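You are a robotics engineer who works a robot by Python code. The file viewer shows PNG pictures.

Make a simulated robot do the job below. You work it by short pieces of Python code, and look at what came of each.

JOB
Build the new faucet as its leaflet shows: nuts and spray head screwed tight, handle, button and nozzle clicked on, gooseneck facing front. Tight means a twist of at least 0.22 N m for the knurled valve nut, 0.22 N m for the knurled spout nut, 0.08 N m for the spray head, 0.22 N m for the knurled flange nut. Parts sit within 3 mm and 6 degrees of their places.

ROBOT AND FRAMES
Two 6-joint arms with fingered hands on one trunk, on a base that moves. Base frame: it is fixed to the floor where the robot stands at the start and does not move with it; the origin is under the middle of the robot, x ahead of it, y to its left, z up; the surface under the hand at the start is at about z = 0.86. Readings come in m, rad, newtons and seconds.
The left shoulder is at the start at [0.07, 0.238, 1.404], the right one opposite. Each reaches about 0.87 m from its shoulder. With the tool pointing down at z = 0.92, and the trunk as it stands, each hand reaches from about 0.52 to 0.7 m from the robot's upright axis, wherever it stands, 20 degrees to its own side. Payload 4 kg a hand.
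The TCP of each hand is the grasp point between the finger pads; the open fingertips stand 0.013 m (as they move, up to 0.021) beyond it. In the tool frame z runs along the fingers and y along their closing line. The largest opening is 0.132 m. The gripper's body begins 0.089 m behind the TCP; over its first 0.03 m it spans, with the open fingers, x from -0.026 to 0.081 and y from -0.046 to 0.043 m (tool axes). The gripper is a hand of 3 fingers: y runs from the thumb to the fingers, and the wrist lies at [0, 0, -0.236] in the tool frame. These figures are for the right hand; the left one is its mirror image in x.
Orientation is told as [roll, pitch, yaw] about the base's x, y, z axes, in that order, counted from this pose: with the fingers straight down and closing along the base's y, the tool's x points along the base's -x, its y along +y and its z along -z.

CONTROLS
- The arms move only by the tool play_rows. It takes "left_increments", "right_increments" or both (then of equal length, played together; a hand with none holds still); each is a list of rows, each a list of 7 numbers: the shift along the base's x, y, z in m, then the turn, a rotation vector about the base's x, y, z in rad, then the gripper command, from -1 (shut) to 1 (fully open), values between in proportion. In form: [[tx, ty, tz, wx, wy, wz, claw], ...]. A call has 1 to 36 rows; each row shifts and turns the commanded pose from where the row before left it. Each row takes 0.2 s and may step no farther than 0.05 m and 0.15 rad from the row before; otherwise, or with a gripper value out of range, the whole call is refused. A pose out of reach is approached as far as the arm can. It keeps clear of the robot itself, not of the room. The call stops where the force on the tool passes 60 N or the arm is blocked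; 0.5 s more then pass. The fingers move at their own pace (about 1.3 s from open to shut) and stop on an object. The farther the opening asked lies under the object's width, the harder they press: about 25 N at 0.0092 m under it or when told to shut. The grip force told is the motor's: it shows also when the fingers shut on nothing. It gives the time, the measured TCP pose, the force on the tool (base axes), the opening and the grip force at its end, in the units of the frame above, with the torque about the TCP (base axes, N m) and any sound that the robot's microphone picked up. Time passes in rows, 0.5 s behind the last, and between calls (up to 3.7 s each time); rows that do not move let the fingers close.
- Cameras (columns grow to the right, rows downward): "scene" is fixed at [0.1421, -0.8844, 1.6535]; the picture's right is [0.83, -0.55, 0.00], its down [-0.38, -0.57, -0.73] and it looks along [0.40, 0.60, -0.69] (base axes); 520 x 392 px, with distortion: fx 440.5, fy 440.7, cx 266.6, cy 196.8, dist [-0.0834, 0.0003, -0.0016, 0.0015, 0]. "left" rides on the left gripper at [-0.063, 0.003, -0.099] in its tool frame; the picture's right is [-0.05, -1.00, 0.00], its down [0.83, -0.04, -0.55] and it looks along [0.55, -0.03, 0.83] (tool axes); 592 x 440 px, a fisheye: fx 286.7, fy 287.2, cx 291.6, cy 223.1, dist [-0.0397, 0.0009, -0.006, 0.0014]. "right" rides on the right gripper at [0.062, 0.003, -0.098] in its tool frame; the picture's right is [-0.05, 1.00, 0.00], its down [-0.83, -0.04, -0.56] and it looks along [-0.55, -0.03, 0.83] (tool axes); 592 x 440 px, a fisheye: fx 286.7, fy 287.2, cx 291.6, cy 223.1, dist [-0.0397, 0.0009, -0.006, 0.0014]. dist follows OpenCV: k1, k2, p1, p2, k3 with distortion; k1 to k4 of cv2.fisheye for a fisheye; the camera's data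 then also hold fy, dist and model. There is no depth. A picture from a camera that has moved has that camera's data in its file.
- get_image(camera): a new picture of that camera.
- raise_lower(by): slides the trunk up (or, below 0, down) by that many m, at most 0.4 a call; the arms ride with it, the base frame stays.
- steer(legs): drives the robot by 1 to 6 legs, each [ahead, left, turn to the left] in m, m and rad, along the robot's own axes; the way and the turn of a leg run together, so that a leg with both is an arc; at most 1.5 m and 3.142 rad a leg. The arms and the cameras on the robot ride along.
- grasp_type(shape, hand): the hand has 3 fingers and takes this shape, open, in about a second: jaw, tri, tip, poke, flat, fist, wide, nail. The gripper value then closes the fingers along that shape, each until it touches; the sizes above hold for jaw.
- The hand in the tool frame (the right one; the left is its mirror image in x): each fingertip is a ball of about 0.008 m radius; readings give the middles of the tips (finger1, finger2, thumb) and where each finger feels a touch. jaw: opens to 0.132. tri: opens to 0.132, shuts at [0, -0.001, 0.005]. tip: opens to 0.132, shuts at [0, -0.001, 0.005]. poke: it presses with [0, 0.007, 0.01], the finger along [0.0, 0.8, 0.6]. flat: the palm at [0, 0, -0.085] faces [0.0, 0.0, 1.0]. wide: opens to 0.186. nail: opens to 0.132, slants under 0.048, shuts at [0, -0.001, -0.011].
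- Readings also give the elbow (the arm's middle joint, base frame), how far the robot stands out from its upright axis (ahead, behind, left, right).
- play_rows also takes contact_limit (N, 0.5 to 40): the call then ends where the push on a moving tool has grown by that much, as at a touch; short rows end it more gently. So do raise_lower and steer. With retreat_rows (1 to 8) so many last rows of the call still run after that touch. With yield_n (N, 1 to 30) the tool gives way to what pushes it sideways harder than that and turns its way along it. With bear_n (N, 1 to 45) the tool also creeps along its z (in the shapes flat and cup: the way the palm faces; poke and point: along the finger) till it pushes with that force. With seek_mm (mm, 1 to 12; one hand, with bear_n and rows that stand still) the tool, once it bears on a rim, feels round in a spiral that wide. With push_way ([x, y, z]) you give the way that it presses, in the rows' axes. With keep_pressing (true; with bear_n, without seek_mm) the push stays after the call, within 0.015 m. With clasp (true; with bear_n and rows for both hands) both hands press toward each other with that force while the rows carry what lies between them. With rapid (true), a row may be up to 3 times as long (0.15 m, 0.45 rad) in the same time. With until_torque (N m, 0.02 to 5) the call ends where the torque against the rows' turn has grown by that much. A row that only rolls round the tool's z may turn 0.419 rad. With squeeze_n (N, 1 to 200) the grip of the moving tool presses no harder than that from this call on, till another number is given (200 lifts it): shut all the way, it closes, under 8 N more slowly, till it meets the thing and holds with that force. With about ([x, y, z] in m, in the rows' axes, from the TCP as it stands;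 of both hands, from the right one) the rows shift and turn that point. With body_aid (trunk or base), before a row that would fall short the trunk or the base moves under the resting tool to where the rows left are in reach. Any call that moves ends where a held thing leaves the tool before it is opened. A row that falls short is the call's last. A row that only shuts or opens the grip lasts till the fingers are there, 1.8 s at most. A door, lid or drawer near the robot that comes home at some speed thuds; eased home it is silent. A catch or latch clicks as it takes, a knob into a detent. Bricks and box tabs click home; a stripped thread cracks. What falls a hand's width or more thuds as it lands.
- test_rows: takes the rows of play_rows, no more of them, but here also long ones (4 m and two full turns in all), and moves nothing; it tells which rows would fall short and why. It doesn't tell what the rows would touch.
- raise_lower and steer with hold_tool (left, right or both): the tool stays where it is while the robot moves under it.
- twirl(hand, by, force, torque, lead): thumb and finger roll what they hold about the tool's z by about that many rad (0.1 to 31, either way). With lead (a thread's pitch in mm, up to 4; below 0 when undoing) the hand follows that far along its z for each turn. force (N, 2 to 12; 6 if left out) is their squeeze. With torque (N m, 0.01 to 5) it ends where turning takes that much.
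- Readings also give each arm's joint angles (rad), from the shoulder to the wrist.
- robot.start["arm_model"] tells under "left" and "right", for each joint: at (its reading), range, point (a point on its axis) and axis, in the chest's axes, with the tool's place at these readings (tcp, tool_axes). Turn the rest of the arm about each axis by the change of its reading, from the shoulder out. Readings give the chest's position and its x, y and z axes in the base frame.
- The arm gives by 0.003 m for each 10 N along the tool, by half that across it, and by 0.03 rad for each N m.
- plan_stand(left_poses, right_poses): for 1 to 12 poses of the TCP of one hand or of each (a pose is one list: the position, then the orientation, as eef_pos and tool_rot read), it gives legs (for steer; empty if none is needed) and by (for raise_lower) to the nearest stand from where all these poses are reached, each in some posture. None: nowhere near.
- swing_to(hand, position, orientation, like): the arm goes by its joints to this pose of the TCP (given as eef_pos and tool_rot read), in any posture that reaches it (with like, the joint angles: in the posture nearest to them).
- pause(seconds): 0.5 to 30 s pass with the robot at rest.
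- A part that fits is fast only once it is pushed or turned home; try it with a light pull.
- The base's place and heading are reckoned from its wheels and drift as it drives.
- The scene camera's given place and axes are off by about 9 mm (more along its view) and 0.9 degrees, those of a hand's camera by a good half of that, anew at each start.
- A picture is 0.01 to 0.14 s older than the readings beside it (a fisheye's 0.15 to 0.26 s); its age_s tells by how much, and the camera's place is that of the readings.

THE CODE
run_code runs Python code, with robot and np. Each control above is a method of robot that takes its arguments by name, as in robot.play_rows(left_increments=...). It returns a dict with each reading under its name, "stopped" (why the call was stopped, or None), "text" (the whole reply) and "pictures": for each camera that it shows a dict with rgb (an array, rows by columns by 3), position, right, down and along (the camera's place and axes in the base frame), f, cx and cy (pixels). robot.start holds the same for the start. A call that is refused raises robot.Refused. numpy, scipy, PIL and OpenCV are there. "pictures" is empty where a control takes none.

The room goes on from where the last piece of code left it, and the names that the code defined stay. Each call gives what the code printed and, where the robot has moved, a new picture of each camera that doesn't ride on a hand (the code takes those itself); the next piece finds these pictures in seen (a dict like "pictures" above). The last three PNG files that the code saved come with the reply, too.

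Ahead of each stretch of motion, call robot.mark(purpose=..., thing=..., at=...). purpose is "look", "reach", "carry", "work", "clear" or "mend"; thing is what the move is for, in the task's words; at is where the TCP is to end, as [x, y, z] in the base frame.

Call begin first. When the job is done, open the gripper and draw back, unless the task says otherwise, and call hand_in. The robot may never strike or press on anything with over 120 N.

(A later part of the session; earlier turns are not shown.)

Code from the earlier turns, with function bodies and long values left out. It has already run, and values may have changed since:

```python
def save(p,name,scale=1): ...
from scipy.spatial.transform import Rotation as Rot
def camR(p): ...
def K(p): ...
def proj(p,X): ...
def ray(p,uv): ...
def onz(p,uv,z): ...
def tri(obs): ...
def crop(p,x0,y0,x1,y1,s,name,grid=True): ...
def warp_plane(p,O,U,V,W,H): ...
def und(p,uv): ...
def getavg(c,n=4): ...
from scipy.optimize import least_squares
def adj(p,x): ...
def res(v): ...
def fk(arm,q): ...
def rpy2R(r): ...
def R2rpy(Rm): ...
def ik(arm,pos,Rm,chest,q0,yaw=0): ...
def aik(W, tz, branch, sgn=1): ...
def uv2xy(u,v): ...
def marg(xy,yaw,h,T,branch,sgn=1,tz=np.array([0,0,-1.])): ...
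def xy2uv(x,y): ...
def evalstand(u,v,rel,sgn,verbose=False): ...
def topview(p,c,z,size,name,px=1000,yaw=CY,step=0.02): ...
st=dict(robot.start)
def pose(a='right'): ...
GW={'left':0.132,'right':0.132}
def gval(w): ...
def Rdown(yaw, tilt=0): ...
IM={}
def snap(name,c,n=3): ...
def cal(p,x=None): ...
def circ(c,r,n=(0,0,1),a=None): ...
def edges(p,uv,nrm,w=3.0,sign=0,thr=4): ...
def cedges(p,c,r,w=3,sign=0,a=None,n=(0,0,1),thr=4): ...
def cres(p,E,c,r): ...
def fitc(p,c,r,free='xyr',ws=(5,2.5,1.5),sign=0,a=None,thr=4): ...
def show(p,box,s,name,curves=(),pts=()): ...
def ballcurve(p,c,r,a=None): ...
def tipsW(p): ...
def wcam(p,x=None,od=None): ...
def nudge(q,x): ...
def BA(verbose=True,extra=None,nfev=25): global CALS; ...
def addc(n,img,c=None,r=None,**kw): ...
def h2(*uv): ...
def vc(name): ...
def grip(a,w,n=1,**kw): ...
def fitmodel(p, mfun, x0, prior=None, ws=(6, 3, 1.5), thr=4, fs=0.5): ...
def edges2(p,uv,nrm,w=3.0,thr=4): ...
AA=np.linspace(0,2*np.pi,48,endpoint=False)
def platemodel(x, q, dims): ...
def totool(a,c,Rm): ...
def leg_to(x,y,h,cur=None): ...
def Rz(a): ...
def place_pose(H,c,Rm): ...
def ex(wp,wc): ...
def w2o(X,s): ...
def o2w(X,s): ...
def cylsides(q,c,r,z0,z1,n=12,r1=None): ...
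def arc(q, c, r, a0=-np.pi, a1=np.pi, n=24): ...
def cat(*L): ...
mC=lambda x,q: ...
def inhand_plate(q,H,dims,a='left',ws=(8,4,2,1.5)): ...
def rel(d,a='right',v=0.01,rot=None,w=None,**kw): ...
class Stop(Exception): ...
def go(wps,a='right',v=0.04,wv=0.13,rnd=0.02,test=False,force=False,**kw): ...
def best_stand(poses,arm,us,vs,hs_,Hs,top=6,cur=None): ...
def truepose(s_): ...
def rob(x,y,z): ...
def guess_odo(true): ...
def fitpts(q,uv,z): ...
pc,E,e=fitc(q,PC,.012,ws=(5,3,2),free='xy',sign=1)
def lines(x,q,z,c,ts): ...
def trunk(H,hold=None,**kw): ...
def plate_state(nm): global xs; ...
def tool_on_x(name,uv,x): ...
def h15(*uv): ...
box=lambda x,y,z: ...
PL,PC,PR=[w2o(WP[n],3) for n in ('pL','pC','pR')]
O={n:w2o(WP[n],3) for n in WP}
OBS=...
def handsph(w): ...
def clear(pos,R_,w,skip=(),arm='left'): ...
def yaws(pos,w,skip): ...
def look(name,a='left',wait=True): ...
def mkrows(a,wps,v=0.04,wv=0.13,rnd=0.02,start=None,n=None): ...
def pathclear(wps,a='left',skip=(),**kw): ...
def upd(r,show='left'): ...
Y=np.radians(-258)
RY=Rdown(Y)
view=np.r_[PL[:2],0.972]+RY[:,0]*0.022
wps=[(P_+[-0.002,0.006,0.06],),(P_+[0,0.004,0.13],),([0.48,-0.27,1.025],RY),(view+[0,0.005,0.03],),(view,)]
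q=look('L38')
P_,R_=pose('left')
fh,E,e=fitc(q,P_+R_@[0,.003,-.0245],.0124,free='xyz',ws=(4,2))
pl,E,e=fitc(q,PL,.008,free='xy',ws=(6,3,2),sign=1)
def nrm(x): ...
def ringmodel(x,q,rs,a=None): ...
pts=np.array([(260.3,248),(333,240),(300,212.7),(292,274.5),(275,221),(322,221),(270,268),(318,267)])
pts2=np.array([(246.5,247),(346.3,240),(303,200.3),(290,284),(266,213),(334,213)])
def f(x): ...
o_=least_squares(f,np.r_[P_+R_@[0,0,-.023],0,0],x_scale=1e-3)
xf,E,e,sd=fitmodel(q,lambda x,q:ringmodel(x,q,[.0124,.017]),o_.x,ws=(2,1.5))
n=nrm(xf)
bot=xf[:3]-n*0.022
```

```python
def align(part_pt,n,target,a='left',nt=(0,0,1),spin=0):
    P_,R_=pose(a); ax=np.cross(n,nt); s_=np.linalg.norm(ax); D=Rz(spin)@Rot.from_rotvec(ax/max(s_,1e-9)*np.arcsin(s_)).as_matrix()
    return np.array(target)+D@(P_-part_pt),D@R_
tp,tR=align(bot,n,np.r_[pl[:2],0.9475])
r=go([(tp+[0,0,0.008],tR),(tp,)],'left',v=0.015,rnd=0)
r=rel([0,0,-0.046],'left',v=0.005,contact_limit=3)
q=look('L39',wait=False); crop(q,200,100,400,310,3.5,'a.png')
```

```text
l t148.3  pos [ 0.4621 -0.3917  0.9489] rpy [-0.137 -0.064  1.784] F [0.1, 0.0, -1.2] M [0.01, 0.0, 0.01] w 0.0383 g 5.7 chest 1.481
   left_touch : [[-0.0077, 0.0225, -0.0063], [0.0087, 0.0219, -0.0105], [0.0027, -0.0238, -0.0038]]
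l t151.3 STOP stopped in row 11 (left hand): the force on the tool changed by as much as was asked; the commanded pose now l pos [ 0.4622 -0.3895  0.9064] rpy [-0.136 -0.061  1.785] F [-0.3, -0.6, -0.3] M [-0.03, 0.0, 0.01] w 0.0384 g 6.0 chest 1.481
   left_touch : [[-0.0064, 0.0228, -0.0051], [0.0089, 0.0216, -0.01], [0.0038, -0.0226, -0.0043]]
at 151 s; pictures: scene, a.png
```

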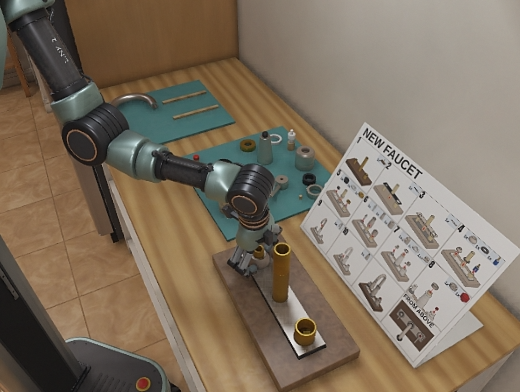

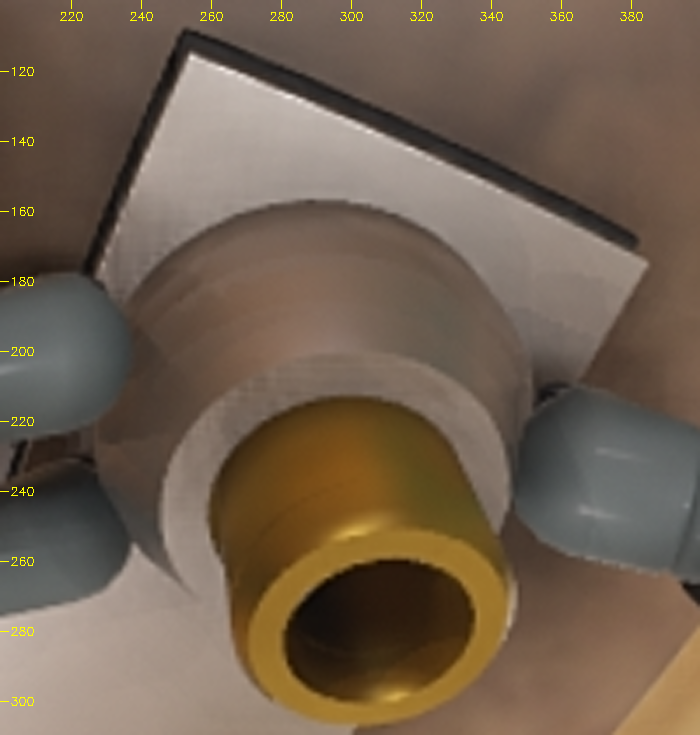

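```python
P_,R_=pose('left')
robot.mark(purpose='clear',thing='flange',at=list(P_+[0,0,0.1]))
r=grip('left',0.054)
print([tool_on_x('L34',uv,x).round(3) for uv,x in zip([h2(124,492),h2(272,379),h2(872,461),h2(1000,573)],[-.025,-.024,-.012,-.013])])
SHAPE='nail'
_hs=handsph
def handsph(w):
    if SHAPE!='nail': return _hs(w)
    S_=[]
    def chain(pts):
        for a,b in zip(pts[:-1],pts[1:]):
            for t in np.linspace(0,1,4): S_.append(np.array(a)*(1-t)+np.array(b)*t)
    tz=-.011 if w<.048 else min(.007,-.011+(w-.048)*.6)
    for x in (-.012,.012): chain([(x,w/2+.007,tz,.009),(x,.02+w/2,-.028,.0125),(x,.035+.4*w,-.057,.014),(x,.025,-.09,.014)])
    chain([(0,-w/2-.009,tz,.009),(0,-.02-w/2,-.027,.0125),(0,-.038-.4*w,-.053,.014),(0,-.03,-.09,.015)])
    return np.r_[S_,_hs(w)[36:]]
OBS['pL'].append(np.r_[PL[:2],.024,.926])
print({y:clear(np.r_[O['ring'][:2],.868],Rdown(np.radians(y)),.052,['ring']) for y in range(-310,-30,15)})
print({y:clear(np.r_[O['cart'][:2],.905],Rdown(np.radians(y)),.04,['cart']) for y in range(-310,30,15)})
```

```text
l t152.8  pos [ 0.4626 -0.3913  0.9088] rpy [-0.136 -0.056  1.783] F [1.1, 1.1, 5.2] M [-0.09, 0.17, -0.04] w 0.0524 g 0.1 chest 1.480
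   left_mean force : [0.9, 0.55, 2.2]
   left_touch : [None, [0.0168, 0.0291, 0.001], None]
[array([-0.025,  0.056, -0.058]), array([-0.024,  0.048, -0.028]), array([-0.012, -0.047, -0.025]), array([-0.013, -0.057, -0.054])]
{-310: (0.018, 'nozzle'), -295: (0.007, 'nozzle'), -280: (0.0, 'nozzle'), -265: (0.002, 'nozzle'), -250: (0.0, 'nozzle'), -235: (0.003, 'nozzle'), -220: (0.012, 'nozzle'), -205: (0.024, 'nozzle'), -190: (0.036, 'nozzle'), -175: (0.031, 'button'), -160: (0.023, 'button'), -145: (0.02, 'button'), -130: (0.024, 'button'), -115: (0.017, 'nozzle'), -100: (0.006, 'nozzle'), -85: (-0.001, 'nozzle'), -70: (0.002, 'nozzle'), -55: (0.011, 'nozzle'), -40: (0.024, 'nozzle')}
{-310: (-0.014, 'body'), -295: (-0.014, 'body'), -280: (-0.014, 'body'), -265: (-0.014, 'body'), -250: (-0.014, 'body'), -235: (-0.012, 'body'), -220: (-0.005, 'body'), -205: (0.004, 'body'), -190: (0.012, 'body'), -175: (0.013, 'body'), -160: (0.011, 'body'), -145: (0.001, 'body'), -130: (-0.009, 'body'), -115: (-0.014, 'body'), -100: (-0.014, 'body'), -85: (-0.014, 'body'), -70: (-0.012, 'body'), -55: (-0.004, 'body'), -40: (0.006, 'body'), -25: (0.016, 'body'), -10: (0.015, 'body'), 5: (0.008, 'body'), 20: (-0.0, 'body')}
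at 153 s; pictures: scene
```

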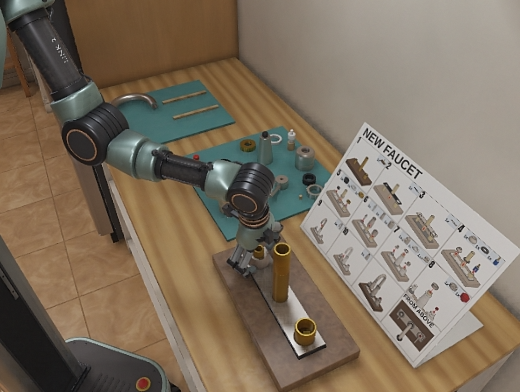

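```python
g=O['ring']; Y=np.radians(-190); RY=Rdown(Y); P_,R_=pose('left')
robot.mark(purpose='reach',thing='rubber ring',at=[g[0],g[1],0.869])
wps=[(P_+[0,0,0.07],),([0.50,-0.32,1.025],Rdown(np.radians(-240))),([0.58,-0.12,1.025],RY),([g[0],g[1],0.96],),([g[0],g[1],0.90],)]
pathclear(wps,rnd=0.02,v=0.035)
r=go(wps,'left',v=0.035,rnd=0.02)
q=look('L40')
ro,E,e=fitc(q,[g[0],g[1],.876],.025,ws=(8,4,2),a=np.linspace(-1.6,1.6,40)+Y+np.pi); print(ro,e,g)
show(q,(180,80,410,290),4,'a.png',[circ(ro[:3],ro[3]),circ([*ro[:2],.869],ro[3]),circ(ro[:3],.016)])
```

```text
[(0.927, 0.004, 'pL'), (0.96, 0.021, 'pL'), (0.986, 0.038, 'pL'), (1.003, 0.055, 'pL'), (1.019, 0.076, 'pL'), (1.025, 0.086, 'body'), (1.025, 0.066, 'body'), (1.025, 0.055, 'body'), (1.025, 0.053, 'body'), (1.025, 0.05, 'body'), (1.025, 0.049, 'body'), (1.024, 0.054, 'body'), (1.013, 0.057, 'body'), (0.993, 0.063, 'body'), (0.973, 0.075, 'body'), (0.948, 0.065, 'nozzle'), (0.915, 0.038, 'ring'), (0.9, 0.023, 'ring')]
l t157.7  pos [ 0.5907 -0.0329  0.8963] rpy [-0.002 -0.006  2.966] F [-0.4, 0.3, 1.0] M [0.01, 0.01, -0.02] w 0.0541 g 0.0 chest 1.480
[ 0.5895 -0.0328  0.876   0.0282] (34, 0.17) [ 0.5912 -0.0331  0.8743]
at 158 s; pictures: scene, a.png
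```

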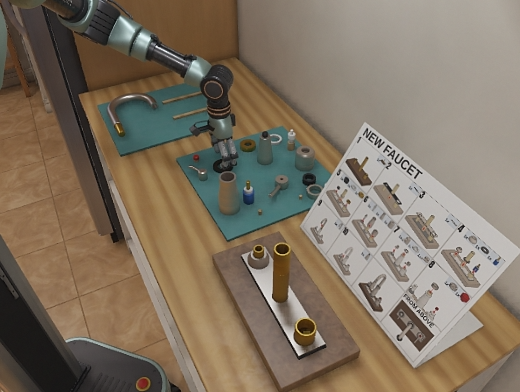

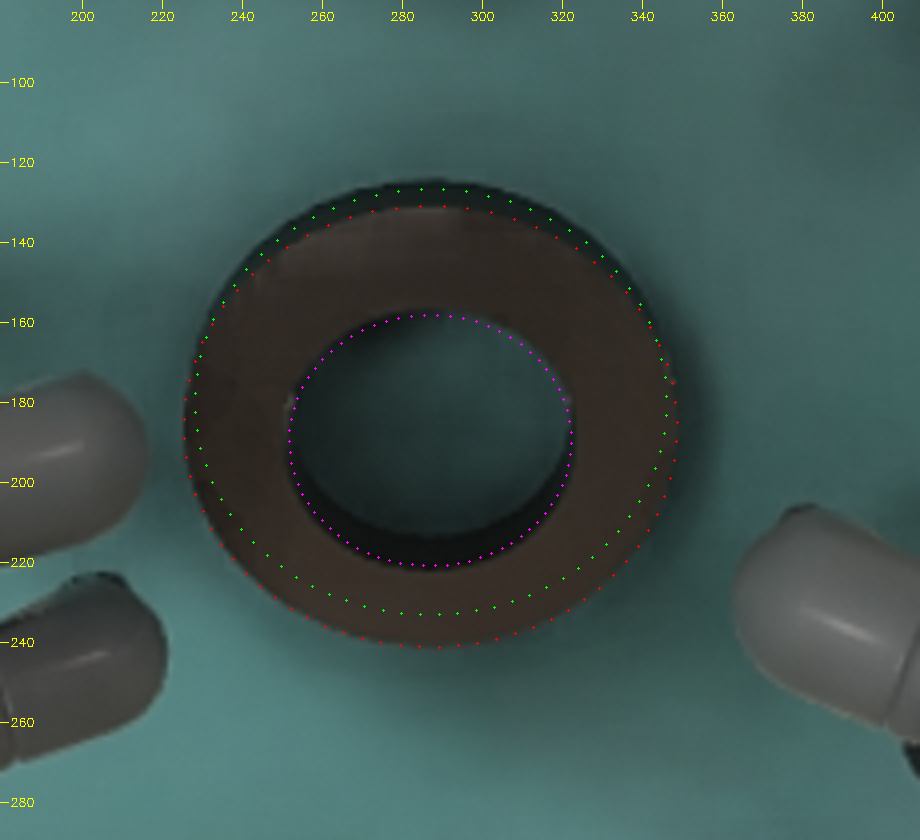

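```python
r=go([([ro[0],ro[1],0.884],RY,0.059)],'left',v=0.012)
r=rel([0,0,-0.016],'left',v=0.004,contact_limit=2.5); print(st['left_fingertips'])
r=grip('left',0.0545,n=3,bear_n=3); print(st['left_fingertips'])
r=grip('left',0.0,squeeze_n=6,bear_n=3); print(st['left_fingertips'])
```

```text
l t159.1  pos [ 0.5913 -0.0333  0.8854] rpy [0.    0.002 2.97 ] F [-0.2, 0.4, -0.5] M [0.01, 0.0, -0.03] w 0.057 g 0.1 chest 1.480
l t160.7 STOP stopped in row 5 (left hand): the force on the tool changed by as much as was asked; the commanded pose now li pos [ 0.59   -0.0327  0.8742] rpy [0.    0.001 2.97 ] F [0.0, -0.6, 0.9] M [-0.03, 0.0, 0.01] w 0.057 g 0.0 chest 1.479
   left_touch : [[-0.0123, 0.0355, 0.0052], None, None]
[[-0.0119, 0.0385, -0.0024], [0.0122, 0.0373, -0.0049], [0.0006, -0.0381, -0.0067]]
l t161.8  pos [ 0.5898 -0.0331  0.8732] rpy [0.    0.002 2.97 ] F [0.1, -0.5, -0.4] M [0.0, -0.01, -0.02] w 0.0548 g 0.1 chest 1.479
   left_mean force : [0.15, -0.25, 0.19]
[[-0.0124, 0.0345, -0.0054], [0.0128, 0.035, -0.0053], [-0.0004, -0.0359, -0.0082]]
l t163.2  pos [ 0.5896 -0.0335  0.8737] rpy [-0.005  0.003  2.967] F [0.0, 0.1, 3.0] M [0.11, -0.01, 0.05] w 0.0466 g 4.6 chest 1.479
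   left_touch : [[-0.007, 0.0259, -0.0031], [0.0082, 0.0257, -0.0021], [0.0004, -0.0285, -0.0025]]
[[-0.0117, 0.0296, -0.0112], [0.0111, 0.03, -0.01], [0.0002, -0.034, -0.0101]]
at 163 s; pictures: scene
```

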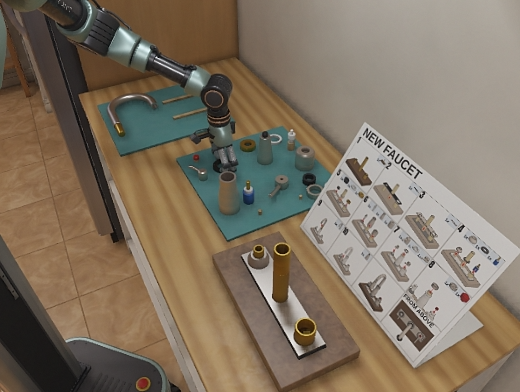

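```python
robot.mark(purpose='carry',thing='rubber ring',at=[PC[0],PC[1],0.965])
r=rel([0,0,0.016],'left',v=0.006); print(st['left_fingertips'])
q=look('L41'); P_,R_=pose('left')
xf,E,e,sd=fitmodel(q,lambda x,q:ringmodel(x,q,[.016,.0282]),np.r_[P_+R_@[0,0,-.002],0,0],ws=(8,4,2,1.5)); print(xf,e,R_.T@(xf[:3]-P_))
show(q,(180,110,410,320),3.5,'a.png',[ringmodel(xf,q,[.016,.0282])[0]])
```

```text
l t164.2  pos [ 0.5903 -0.0327  0.8887] rpy [0.    0.004 2.967] F [-1.3, 1.1, -0.3] M [0.0, 0.01, 0.01] w 0.0466 g 5.9 chest 1.480
   left_touch : [[-0.0073, 0.0259, -0.0033], [0.0072, 0.0258, -0.0022], [0.0018, -0.0286, -0.0007]]
[[-0.0117, 0.0296, -0.0112], [0.0111, 0.03, -0.01], [0.0002, -0.0334, -0.0096]]
[ 0.5876 -0.0328  0.8936  0.018   0.0261] (45, 54, 0.34) [-0.0026  0.0008 -0.0052]
at 165 s; pictures: scene, a.png
```

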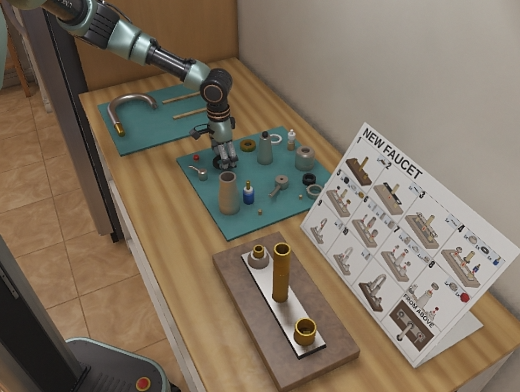

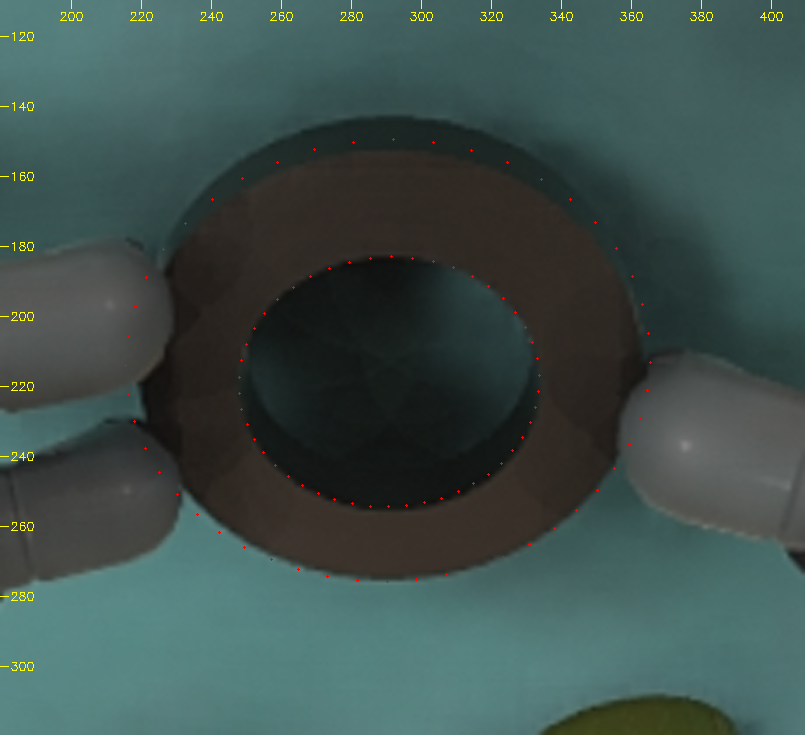

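```python
OBS.pop('ring')
P_,R_=pose('left')
wps=[(P_+[0.005,-0.005,0.08],),([0.60,-0.14,1.03],),([0.53,-0.36,1.085],),(np.r_[PC[:2]+[.004,.01],1.088],),(np.r_[PC[:2]+[.002,0],1.069],)]
pathclear(wps,rnd=0.025,v=0.035)
r=go(wps,'left',v=0.035,rnd=0.025)
q=look('L42'); P_,R_=pose('left')
xf,E,e,sd=fitmodel(q,lambda x,q:ringmodel(x,q,[.0162,.0278]),np.r_[P_+R_@[-.001,0,-.004],0,0],ws=(8,4,2,1.5)); print(xf,e,R_.T@(xf[:3]-P_))
pc,E,e=fitc(q,PC,.012,free='xy',ws=(6,3,2),sign=1); print(pc,e,PC)
show(q,(180,60,410,320),3.5,'a.png',[ringmodel(xf,q,[.0162,.0278])[0],circ(pc[:3],.012),circ(pc[:3],.0154)])
```

```text
[(0.907, 0.042, 'nozzle'), (0.94, 0.064, 'nozzle'), (0.969, 0.078, 'spray'), (0.989, 0.079, 'spray'), (1.006, 0.082, 'body'), (1.023, 0.079, 'body'), (1.035, 0.075, 'body'), (1.043, 0.077, 'body'), (1.05, 0.086, 'body'), (1.058, 0.1, 'body'), (1.066, 0.118, 'body'), (1.074, 0.141, 'body'), (1.081, 0.132, 'pC'), (1.085, 0.105, 'pC'), (1.086, 0.079, 'pC'), (1.087, 0.057, 'pC'), (1.087, 0.041, 'pC'), (1.079, 0.031, 'pC'), (1.069, 0.021, 'pC')]
Traceback (most recent call last):
  File "code84", line 6, in <module>
    r=go(wps,'left',v=0.035,rnd=0.025)
  File "code30", line 8, in go
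    if 'every row is in reach' not in t and not force: raise Stop(t)
                                                       ^^^^^^^^^^^^^
Stop: left hand would fall short: row 13 (row 13: joint 5 at its end (1 is at the shoulder); short by 0.012 m and 0.0 rad; another posture of the arm reaches the last pose; with body_aid the robot looks for a place from which the rows are in reach)
left fingertips at the last pose, as now bent (base frame): [[0.428, -0.52, 1.079], [0.452, -0.524, 1.078], [0.451, -0.46, 1.079]]
at 165 s; pictures: scene
```

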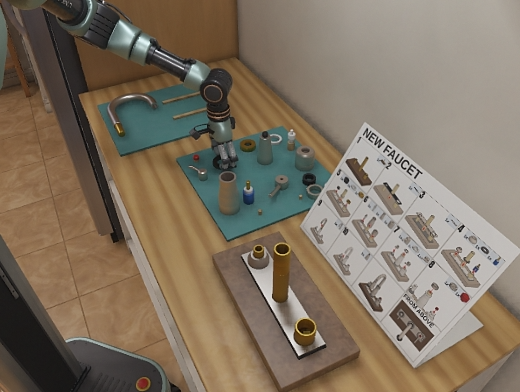

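```python
def pathmarg(H=None):
    c=np.array(st['robot x, y, heading']); H=H or st['chest position'][2]
    T_=np.array([p for p,_,_ in mkrows.path]);Z=np.array([R_[:,2] for _,R_,_ in mkrows.path]); return marg(c[:2],c[2],H,T_,0,1,Z)[0]
def chk(wps,a='left',skip=(),**kw):
    mkrows(a,wps,**kw); c=[clear(p,R_,w,skip,a) for p,R_,w in mkrows.path]
    print('clear',[int(x[0]*1000) for x in c]); print('reach',(pathmarg()*1000).astype(int).tolist())
wps=[(P_+[0.005,-0.005,0.08],),([0.61,-0.14,1.02],),([0.57,-0.36,1.05],),([0.515,-0.45,1.083],),(np.r_[PC[:2]+[.012,0],1.085],),(np.r_[PC[:2]+[.002,0],1.069],)]
chk(wps,rnd=0.025,v=0.035)
r=go(wps,'left',v=0.035,rnd=0.025)
q=look('L42'); P_,R_=pose('left')
xf,E,e,sd=fitmodel(q,lambda x,q:ringmodel(x,q,[.0162,.0278]),np.r_[P_+R_@[-.001,0,-.004],0,0],ws=(8,4,2,1.5)); print(xf,e,R_.T@(xf[:3]-P_))
pc,E,e=fitc(q,PC,.012,free='xy',ws=(6,3,2),sign=1); print(pc,e,PC)
show(q,(180,60,410,320),3.5,'a.png',[ringmodel(xf,q,[.0162,.0278])[0],circ(pc[:3],.012),circ(pc[:3],.0154)])
```

```text
clear [42, 65, 76, 75, 81, 77, 72, 73, 84, 102, 123, 141, 120, 95, 74, 54, 38, 30, 21]
reach [69, 37, 19, 26, 40, 58, 84, 70, 52, 39, 32, 29, 26, 21, 19, 18, 18, 24, 29]
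l t169.6  pos [ 0.4436 -0.4927  1.0682] rpy [-0.002  0.004  2.967] F [-0.6, 0.1, -1.4] M [-0.02, 0.01, -0.04] w 0.0466 g 5.8 chest 1.480
   left_touch : [[-0.0066, 0.0262, -0.0032], [0.0072, 0.027, -0.0019], [0.0029, -0.0279, -0.0025]]
[ 0.4431 -0.4926  1.0719 -0.1181  0.003 ] (36, 43, 0.33) [-0.0008 -0.     -0.0037]
[ 0.4468 -0.4922  1.0501  0.012 ] (22, 0.41) [ 0.4436 -0.4916  1.0501]
at 170 s; pictures: scene, a.png
```

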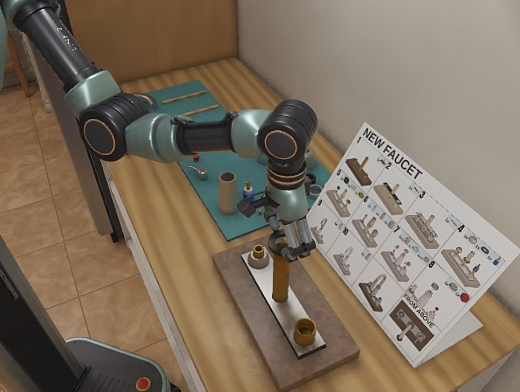

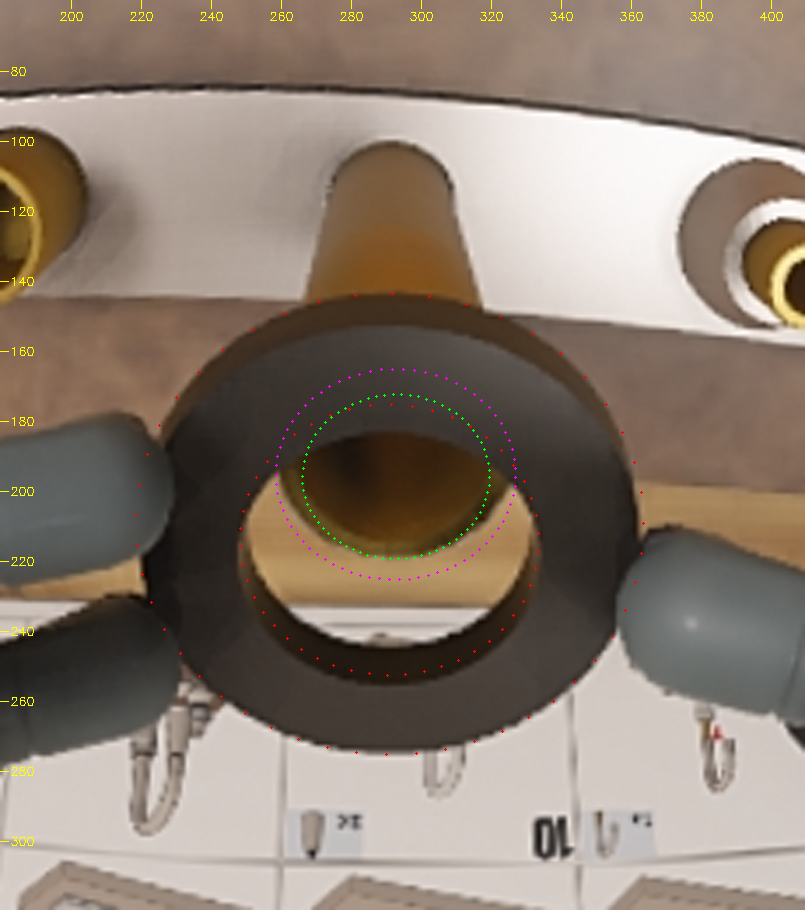

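```python
def tube(x,q,ro,ri,h,top=False,parts='oi'):
    n=nrm(x); X=[];Tg=[]
    for k,r_ in (('o',ro),('i',ri)):
        if k not in parts: continue
        A_=circ(x[:3],r_,n,AA); rad=(A_-x[:3])/r_; face=((q['position']-A_)*rad).sum(1)*(1 if k=='o' else -1)
        X.append(A_-np.where(face>0,h,0)[:,None]*n); Tg.append(np.cross(n,rad))
        if top: X.append(A_); Tg.append(np.cross(n,rad))
    return np.concatenate(X),np.concatenate(Tg)
x0=np.r_[P_+R_@[-.0015,0,-.005],0,0,.0278,.0164,.008]
xf,E,e,sd=fitmodel(q,lambda x,q:tube(x,q,*x[5:]),x0,ws=(5,3,1.5),prior=lambda x:[(x[5]-.0279)*1e4]); print(xf,e,R_.T@(xf[:3]-P_),sd)
def mC(x,q): return cat(cylsides(q,x,.0154,.91,.99),arc(q,[x[0],x[1],x[2]],.0154,np.pi-1.2,np.pi+1.2))
xc,E,e,sd=fitmodel(q,mC,PC,ws=(4,2,1.5),prior=lambda x:[(x[2]-PC[2])*1e4]); print(xc,e,sd)
show(q,(200,90,390,290),4,'a.png',[tube(xf,q,*xf[5:])[0],mC(xc,q)[0],circ([*xc[:2],.903],.0163)])
```

```text
[ 0.4437 -0.4927  1.0742  0.0108 -0.0037  0.0279  0.0158  0.0062] (77, 83, 0.29) [-0.0002 -0.0001 -0.006 ] [0.0002 0.0001 0.0003 0.0065 0.0063 0.     0.0001 0.0003]
[ 0.4431 -0.492   1.0501] (43, 46, 0.35) [0.0001 0.0001 0.0001]
at 170 s; pictures: a.png
```

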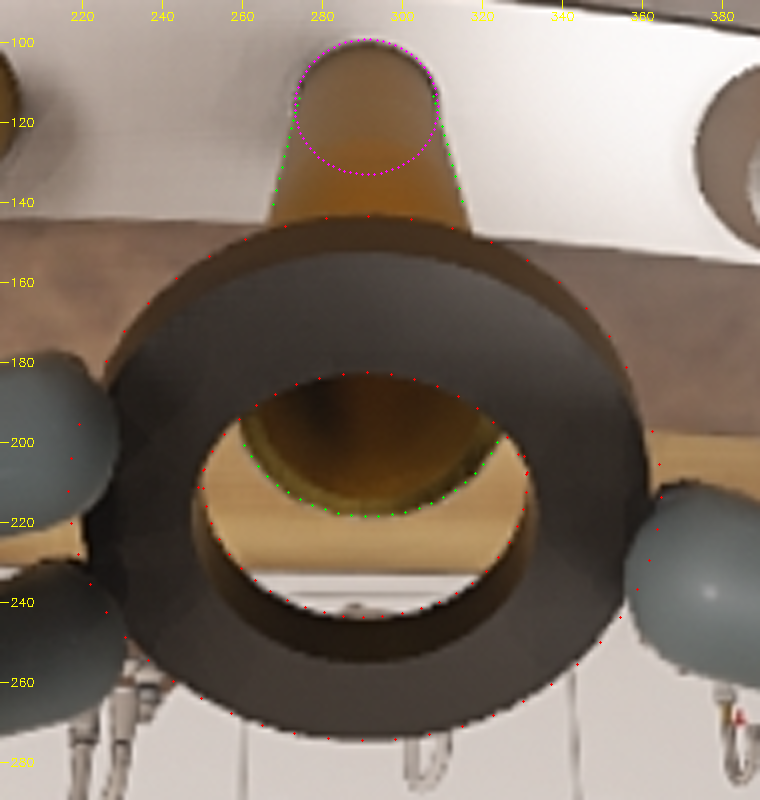

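```python
r=rel([-0.0006,0.0007,-0.0145],'left',v=0.008)
q=look('L43'); P_,R_=pose('left')
xf,E,e,sd=fitmodel(q,lambda x,q:tube(x,q,.0279,.0158,.0062,top=True),np.r_[P_+R_@[-.0002,0,-.006],0,0],ws=(3,1.5)); print(xf,e,R_.T@(xf[:3]-P_))
xc,E,e,sd=fitmodel(q,mC,PC,ws=(4,2,1.5),prior=lambda x:[(x[2]-PC[2])*1e4]); print(xc,e,xc[:2]-xf[:2])
show(q,(200,90,390,290),4,'a.png',[tube(xf,q,.0279,.0158,.0062)[0],mC(xc,q)[0],circ(xc,.012)])
```

```text
l t171.5 STOP stopped in row 3 (left hand): the held thing left the tool; the commanded pose is now the measured one pos [ 0.4443 -0.4926  1.0553] rpy [0.    0.004 2.969] F [-1.1, -3.5, 1.8] M [-0.02, 0.0, 0.0] w 0.0352 g 6.2 chest 1.480
   left_touch : [[-0.0069, 0.0211, -0.0026], None, None]
[ 0.4445 -0.4945  1.0611  0.0259 -0.011 ] (21, 26, 0.38) [-0.0007 -0.0001 -0.0074]
[ 0.4435 -0.4913  1.0501] (33, 43, 0.25) [-0.001   0.0032]
at 172 s; pictures: scene, a.png
```

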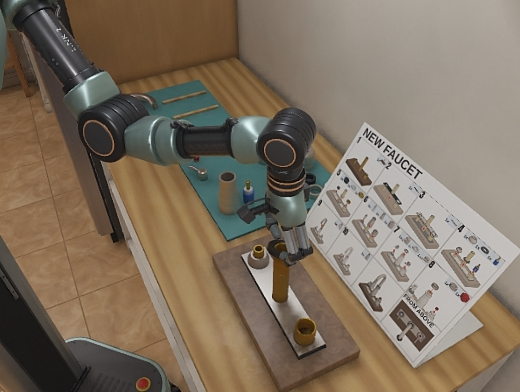

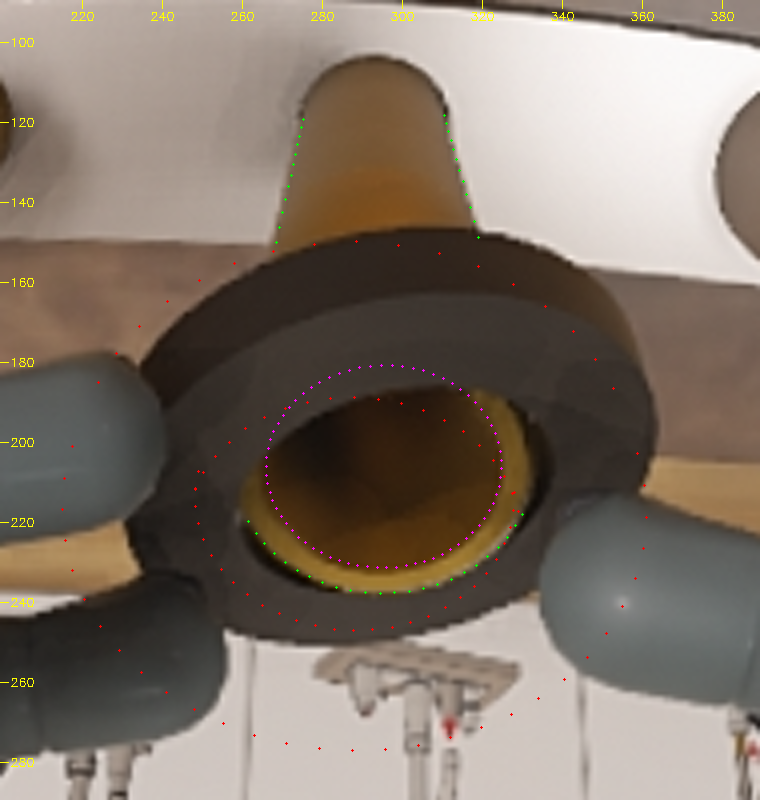

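```python
def fit_tilted(q,sets,x0):
    def f(x):
        r_=[]
        for P2,rad,dz in sets:
            d=ray(q,np.array(P2,float)); n=nrm(x); c=x[:3]+n*dz; t=((c-q['position'])@n)/(d@n); r_+=list(np.linalg.norm(q['position']+d*t[:,None]-c,axis=1)-rad)
        return np.array(r_)*1e3
    o_=least_squares(f,x0,x_scale=1e-3); print(o_.x,o_.fun.round(1)); return o_.x
xr=fit_tilted(q,[([(259.5,222),(268,202),(290,189),(313,186),(331,193),(337.5,206),(325,229),(290,238.5)],.0158,0),([(250,185),(280,168),(315,162.5),(345,169),(363,196),(280,251),(315,245)],.0279,0),([(260,156),(305,146),(340,153)],.0279,-.0062)],np.r_[PC+[0,0,.003],.3,0])
n=nrm(xr); print('tool',R_.T@(xr[:3]-P_),R_.T@n,np.degrees(np.arccos(n[2])),'pipe tool',R_.T@(xc-P_),st['left_fingertips'])
s=snap('S12','scene'); crop(s,255,225,315,275,12,'a.png')
```

```text
[ 0.4432 -0.4901  1.0564  0.4105  0.1523] [-0.4 -0.3  0.4  0.6  0.  -0.3  1.9  0.9 -1.3 -0.7 -0.6 -0.7 -1.8 -0.7 -0.9  1.8  1.2  0.7]
tool [-0.0028 -0.0042 -0.0027] [ 0.3501 -0.2002 -0.915 ] 23.64636534234984 pipe tool [-0.0023 -0.0031  0.0036] [[-0.0126, 0.0244, -0.0099], [0.0117, 0.0199, -0.0121], [-0.0001, -0.0237, -0.0125]]
at 174 s; pictures: a.png
```

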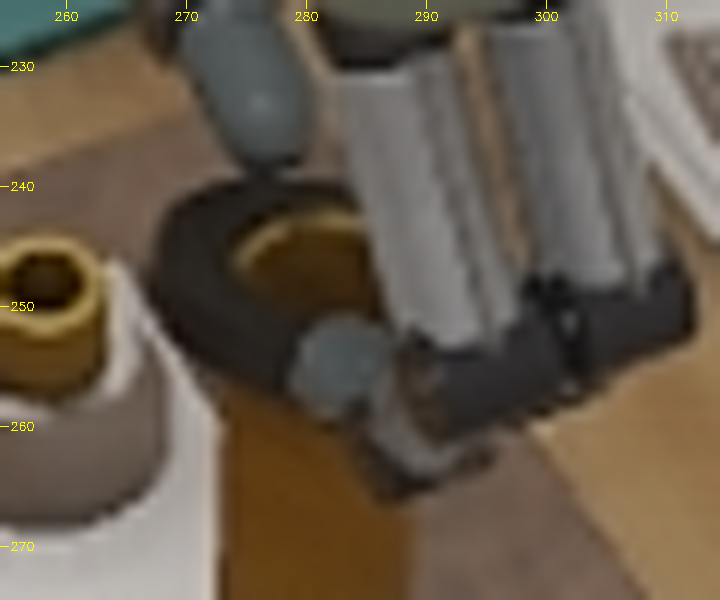

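```python
robot.mark(purpose='mend',thing='rubber ring',at=list(P_+[0,0,0.004]))
r=upd(robot.play_rows(left_increments=[[0,0,0.003,0,0,0,gval(0.05)],[0,0,0.001,0,0,0,gval(0.064)],[0,0,0,0,0,0,gval(0.064)],[0,0,0,0,0,0,gval(0.064)]])); GW['left']=0.064
q=look('L44'); P_,R_=pose('left'); crop(q,180,70,410,300,3.5,'a.png'); print(st['left_fingertips'])
```

```text
l t175.9  pos [ 0.4443 -0.4923  1.0587] rpy [-0.002  0.004  2.969] F [-0.1, -0.6, 0.0] M [0.0, 0.0, 0.0] w 0.0641 g 0.0 chest 1.481
   left_mean force : [0.25, 0.39, -0.33]
[[-0.0118, 0.0398, 0.0002], [0.0122, 0.041, 0.0005], [0.0001, -0.041, -0.0013]]
at 176 s; pictures: scene, a.png
```

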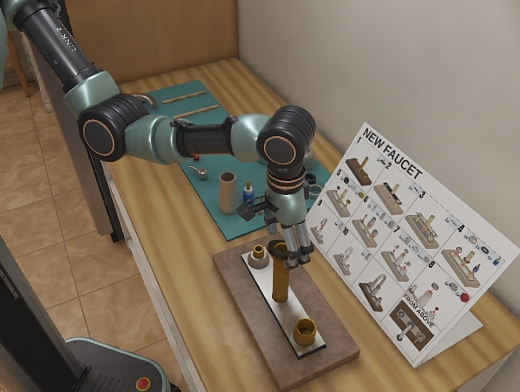

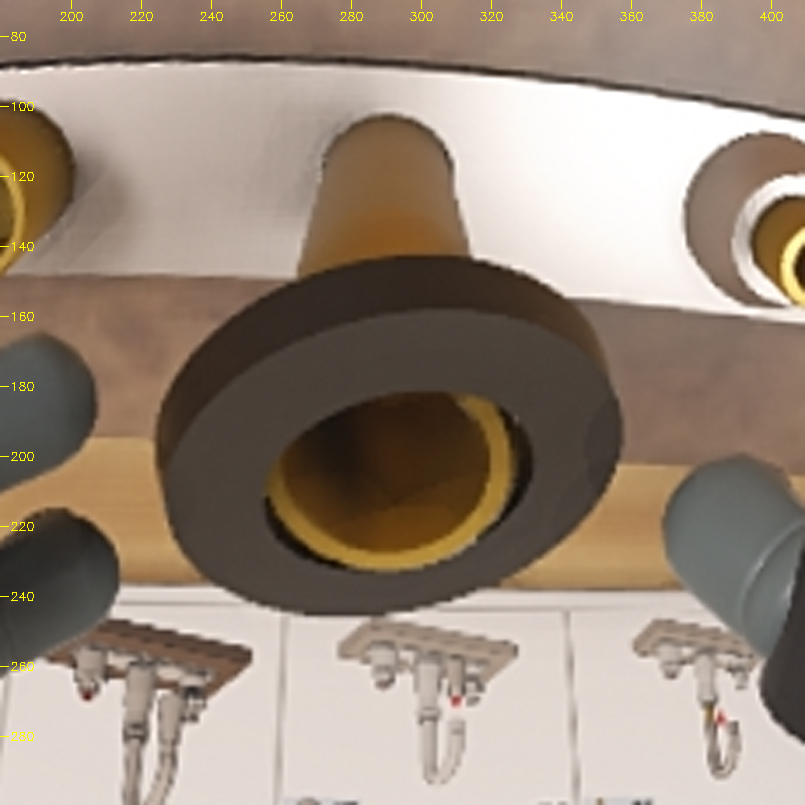

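```python
xr=fit_tilted(q,[([(255.3,214),(264,197),(285,184),(308,181),(326,187),(331.7,200),(320,221)],.0158,0),([(226,212),(245,180),(275,163),(305,158),(340,165),(357.7,192),(340,226),(280,245),(245,240)],.0279,0),([(250,157),(300,142.5),(335,149)],.0279,-.0062)],np.r_[PC+[0,0,.003],.3,0])
xr2,E,e,sd=fitmodel(q,lambda x,q:cat(tube(x,q,x[5],0,x[7],parts='o'),ringmodel(x,q,[x[5],x[6]])),np.r_[xr,.0279,.0158,.0065],ws=(3,1.5),prior=lambda x:[(x[5]-.0279)*1e4],thr=3); print(xr2,e)
xc,E,e,sd=fitmodel(q,lambda x,q:cat(mC(x,q),arc(q,x,.012,1.3,2*np.pi-1.3)),PC,ws=(3,2,1.5)); print(xc,e,sd)
show(q,(210,90,380,260),4,'a.png',[ringmodel(xr2,q,[.0279,xr2[6]])[0],mC(xc,q)[0],circ(xc,.012)])
```

```text
[ 0.4431 -0.4898  1.0539  0.4109  0.1534] [ 0.1 -0.4  0.2  0.4  0.3 -0.4  0.5 -0.5 -0.9 -0.6 -0.7 -0.8 -1.3  0.6 -0.6  0.4  1.3  1.   0.9]
[ 0.4454 -0.4903  1.0503  0.3865  0.1516  0.0279  0.0164  0.0094] (122, 129, 0.24)
[ 0.4409 -0.4914  1.0516] (49, 65, 0.34) [0.0003 0.0001 0.0004]
at 176 s; pictures: a.png
```

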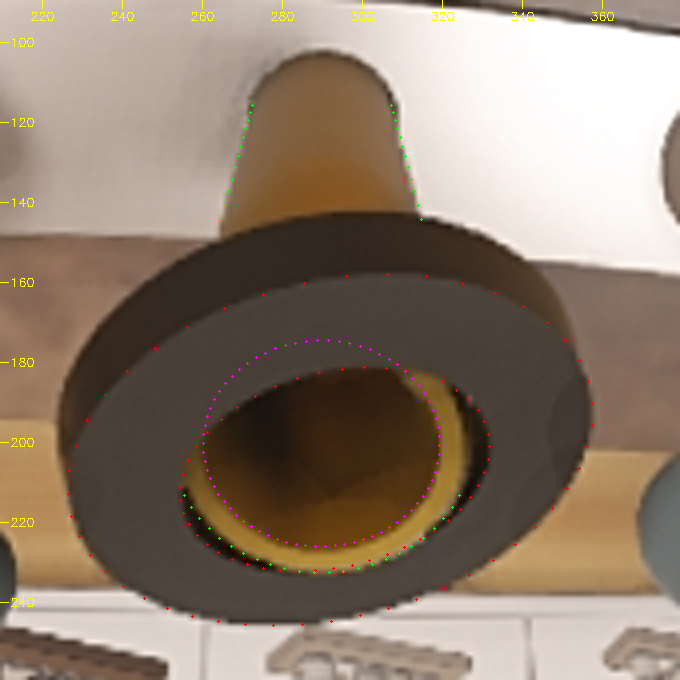

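```python
RY=Rdown(np.radians(-249)); c=np.array([0.4425,-0.4913])
robot.mark(purpose='mend',thing='rubber ring',at=[c[0],c[1],1.025])
r=go([([c[0],c[1],1.06],Rdown(np.radians(-205)),0.08),([c[0],c[1],1.007],RY)],'left',v=0.015,wv=0.12)
q=look('L45'); P_,R_=pose('left')
xc,E,e,sd=fitmodel(q,lambda x,q:cylsides(q,x,x[2],.93,1.02,n=30),[*c,.0154],ws=(5,3,1.5)); print(xc,e,sd,R_.T@(np.r_[xc[:2],P_[2]]-P_))
crop(q,150,130,450,400,3,'a.png')
```

```text
l t178.8  pos [ 0.4432 -0.4898  1.0066] rpy [-0.002 -0.002  1.94 ] F [0.3, 0.4, -0.2] M [0.02, -0.01, -0.01] w 0.08 g 0.0 chest 1.481
[ 0.5121 -0.637   0.0589] (12, 13, 0.19) [0.0465 0.0983 0.0301] [ 0.1621 -0.0107 -0.0003]
at 179 s; pictures: scene, a.png
```

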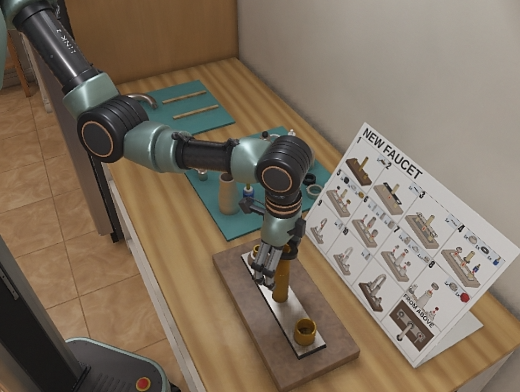

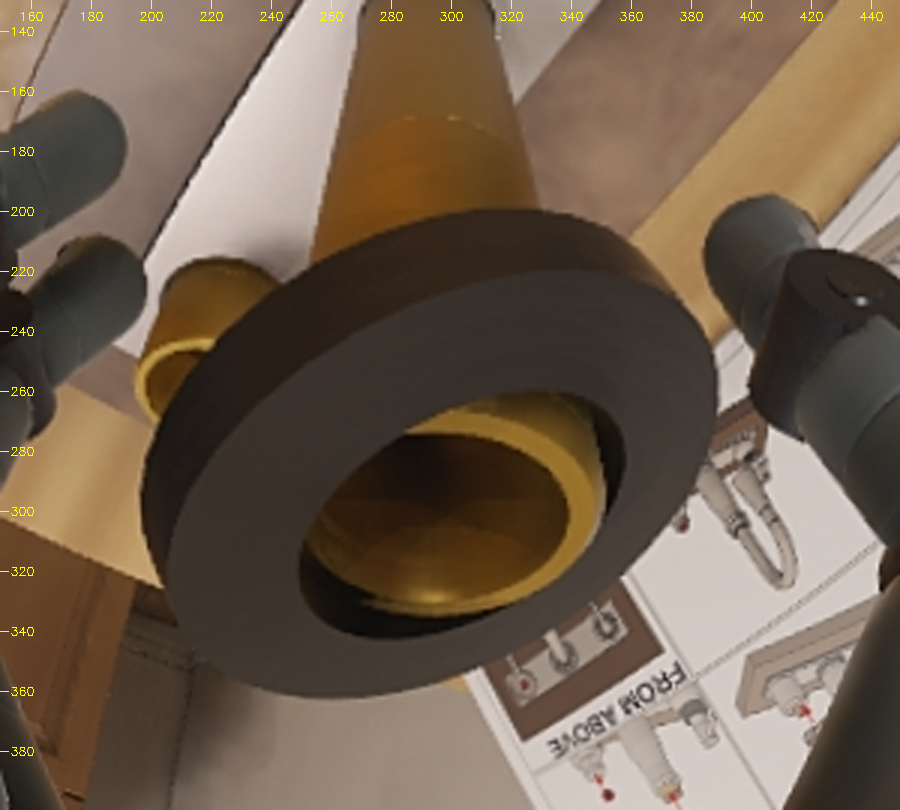

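```python
r=grip('left',0.040,squeeze_n=4); print(st['left_fingertips'])
r=rel(np.array([0,0,0.016]),'left',v=0.003,contact_limit=3)
q=look('L46'); crop(q,150,110,450,380,3,'a.png')
```

```text
l t181.3  pos [ 0.4432 -0.4898  1.0068] rpy [-0.002 -0.002  1.943] F [-0.2, -0.3, 0.3] M [0.0, -0.03, 0.0] w 0.0404 g 0.0 chest 1.481
   left_mean force : [0.08, -0.21, 0.11]
[[-0.0119, 0.0282, -0.0108], [0.0119, 0.027, -0.0105], [0.0002, -0.0303, -0.0116]]
l t183.2  pos [ 0.4426 -0.4912  1.0212] rpy [-0.002 -0.002  1.943] F [0.1, -0.5, -0.9] M [0.03, -0.02, -0.03] w 0.0399 g 0.0 chest 1.481
   left_touch : [None, None, [0.0003, -0.0289, -0.0208]]
at 184 s; pictures: scene, a.png
```

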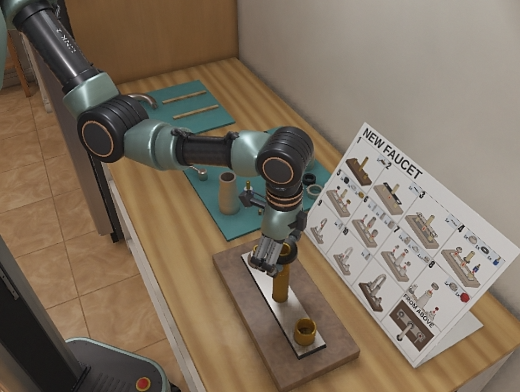

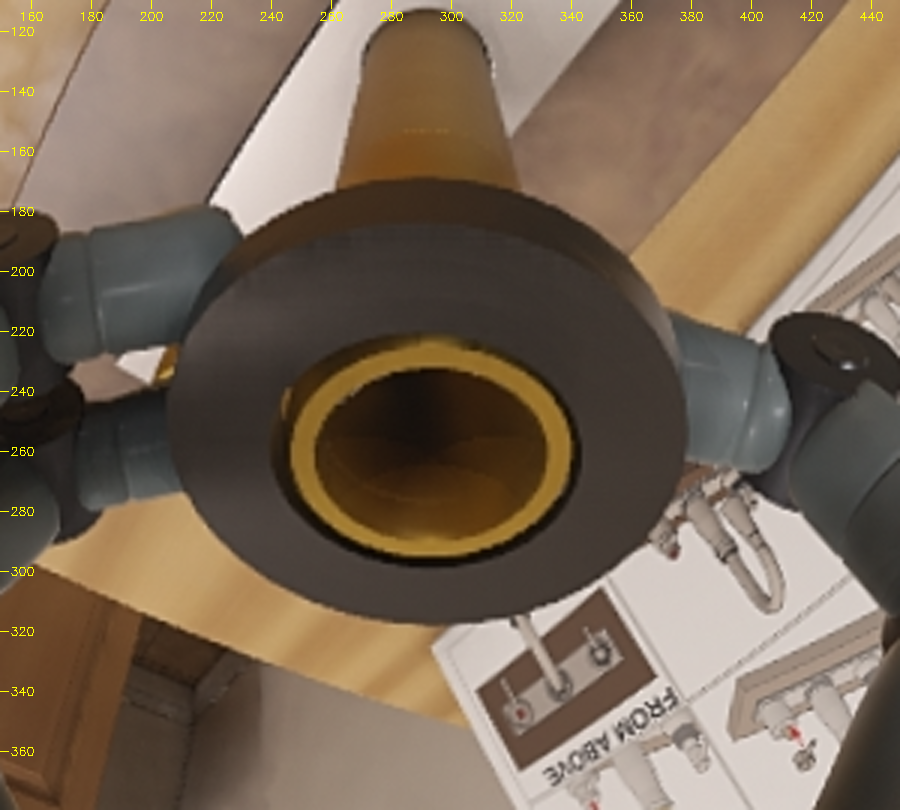

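```python
robot.mark(purpose='carry',thing='rubber ring',at=[c[0],c[1],0.965])
r=rel([0,0,-0.057],'left',v=0.012)
r=grip('left',0.07)
q=look('L47'); crop(q,150,60,450,380,2.5,'a.png')
```

```text
l t185.3  pos [ 0.4431 -0.4902  0.9654] rpy [-0.001 -0.002  1.943] F [-0.1, 0.2, -2.7] M [0.02, 0.03, 0.01] w 0.0405 g 0.1 chest 1.481
   left_touch : [None, None, [0.0004, -0.029, -0.0211]]
l t186.5  pos [ 0.443  -0.49    0.9658] rpy [-0.002 -0.002  1.943] F [-0.6, -0.2, -0.9] M [0.0, 0.0, 0.0] w 0.07 g 0.1 chest 1.481
   left_mean force : [-0.02, -0.11, -0.18]
at 187 s; pictures: scene, a.png
```

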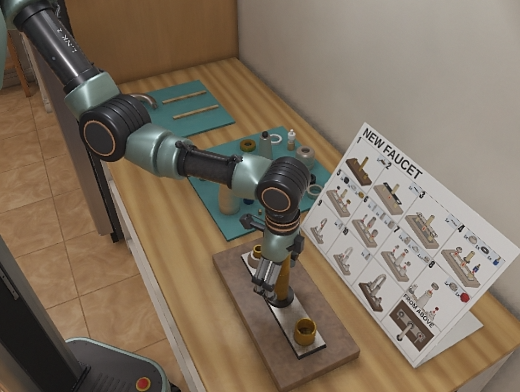

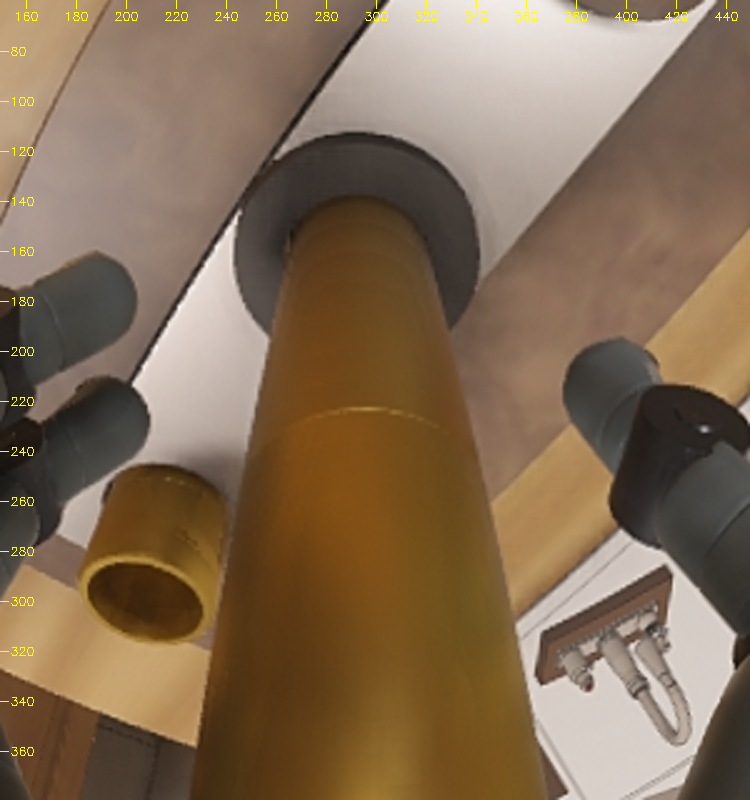

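```python
OBS['pC'].append(np.r_[PC[:2],.028,.912])
def stack(x,q,segs,arcs):
    L_=[cylsides(q,x,r0,z0,z1,n=8,r1=r1) for r0,z0,r1,z1 in segs]+[arc(q,[x[0],x[1],z],r_,a0,a1,16) for r_,z,a0,a1 in arcs]
    return cat(*L_)
q35=cal(IM['L35'])
mf=lambda x,q: stack(x,q,[(x[2],.874,x[2],x[3]-.002),(x[4],x[3]+.002,x[4],x[5]-.001),(x[6],x[5]+.008,x[6],.934)],[(x[2],.869,-1.3,1.3),(x[2],x[3],-1.3,1.3),(x[4],x[3],-1.2,1.2),(x[4],x[5],-1.3,1.3),(x[6],x[5],-1,1),(x[6],x[7],2,4.3)])
xk,E,e,sd=fitmodel(q35,mf,[.569,-.193,.0155,.905,.012,.913,.0048,.937],ws=(4,3,1.5)); print(xk,e)
show(q35,(315,260,395,380),7,'a.png',[mf(xk,q35)[0]])
g=np.array([.5705,-.1927]); Y=np.radians(-178); RY=Rdown(Y); P_,R_=pose('left')
robot.mark(purpose='reach',thing='cartridge',at=[g[0],g[1],0.90])
wps=[(P_+[0,0,0.07],),(P_+[0.005,0,0.125],),([0.53,-0.43,1.075],),([0.585,-0.28,1.03],RY,0.036),([g[0]+.012,g[1],1.0],),([g[0]+.006,g[1],0.955],)]
chk(wps,rnd=0.015,v=0.035)
```

```text
[ 0.5713 -0.1959  0.0151  0.9017  0.0111  0.9121  0.0049  0.9313] (112, 126, 0.29)
clear [13, 18, 17, 31, 24, 22, 59, 68, 79, 91, 104, 115, 127, 120, 107, 95, 77, 58, 48, 29, 26]
reach [56, 54, 38, 17, 14, 16, 20, 19, 19, 20, 21, 23, 26, 30, 35, 40, 49, 64, 83, 101, 108]
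at 187 s; pictures: a.png
```

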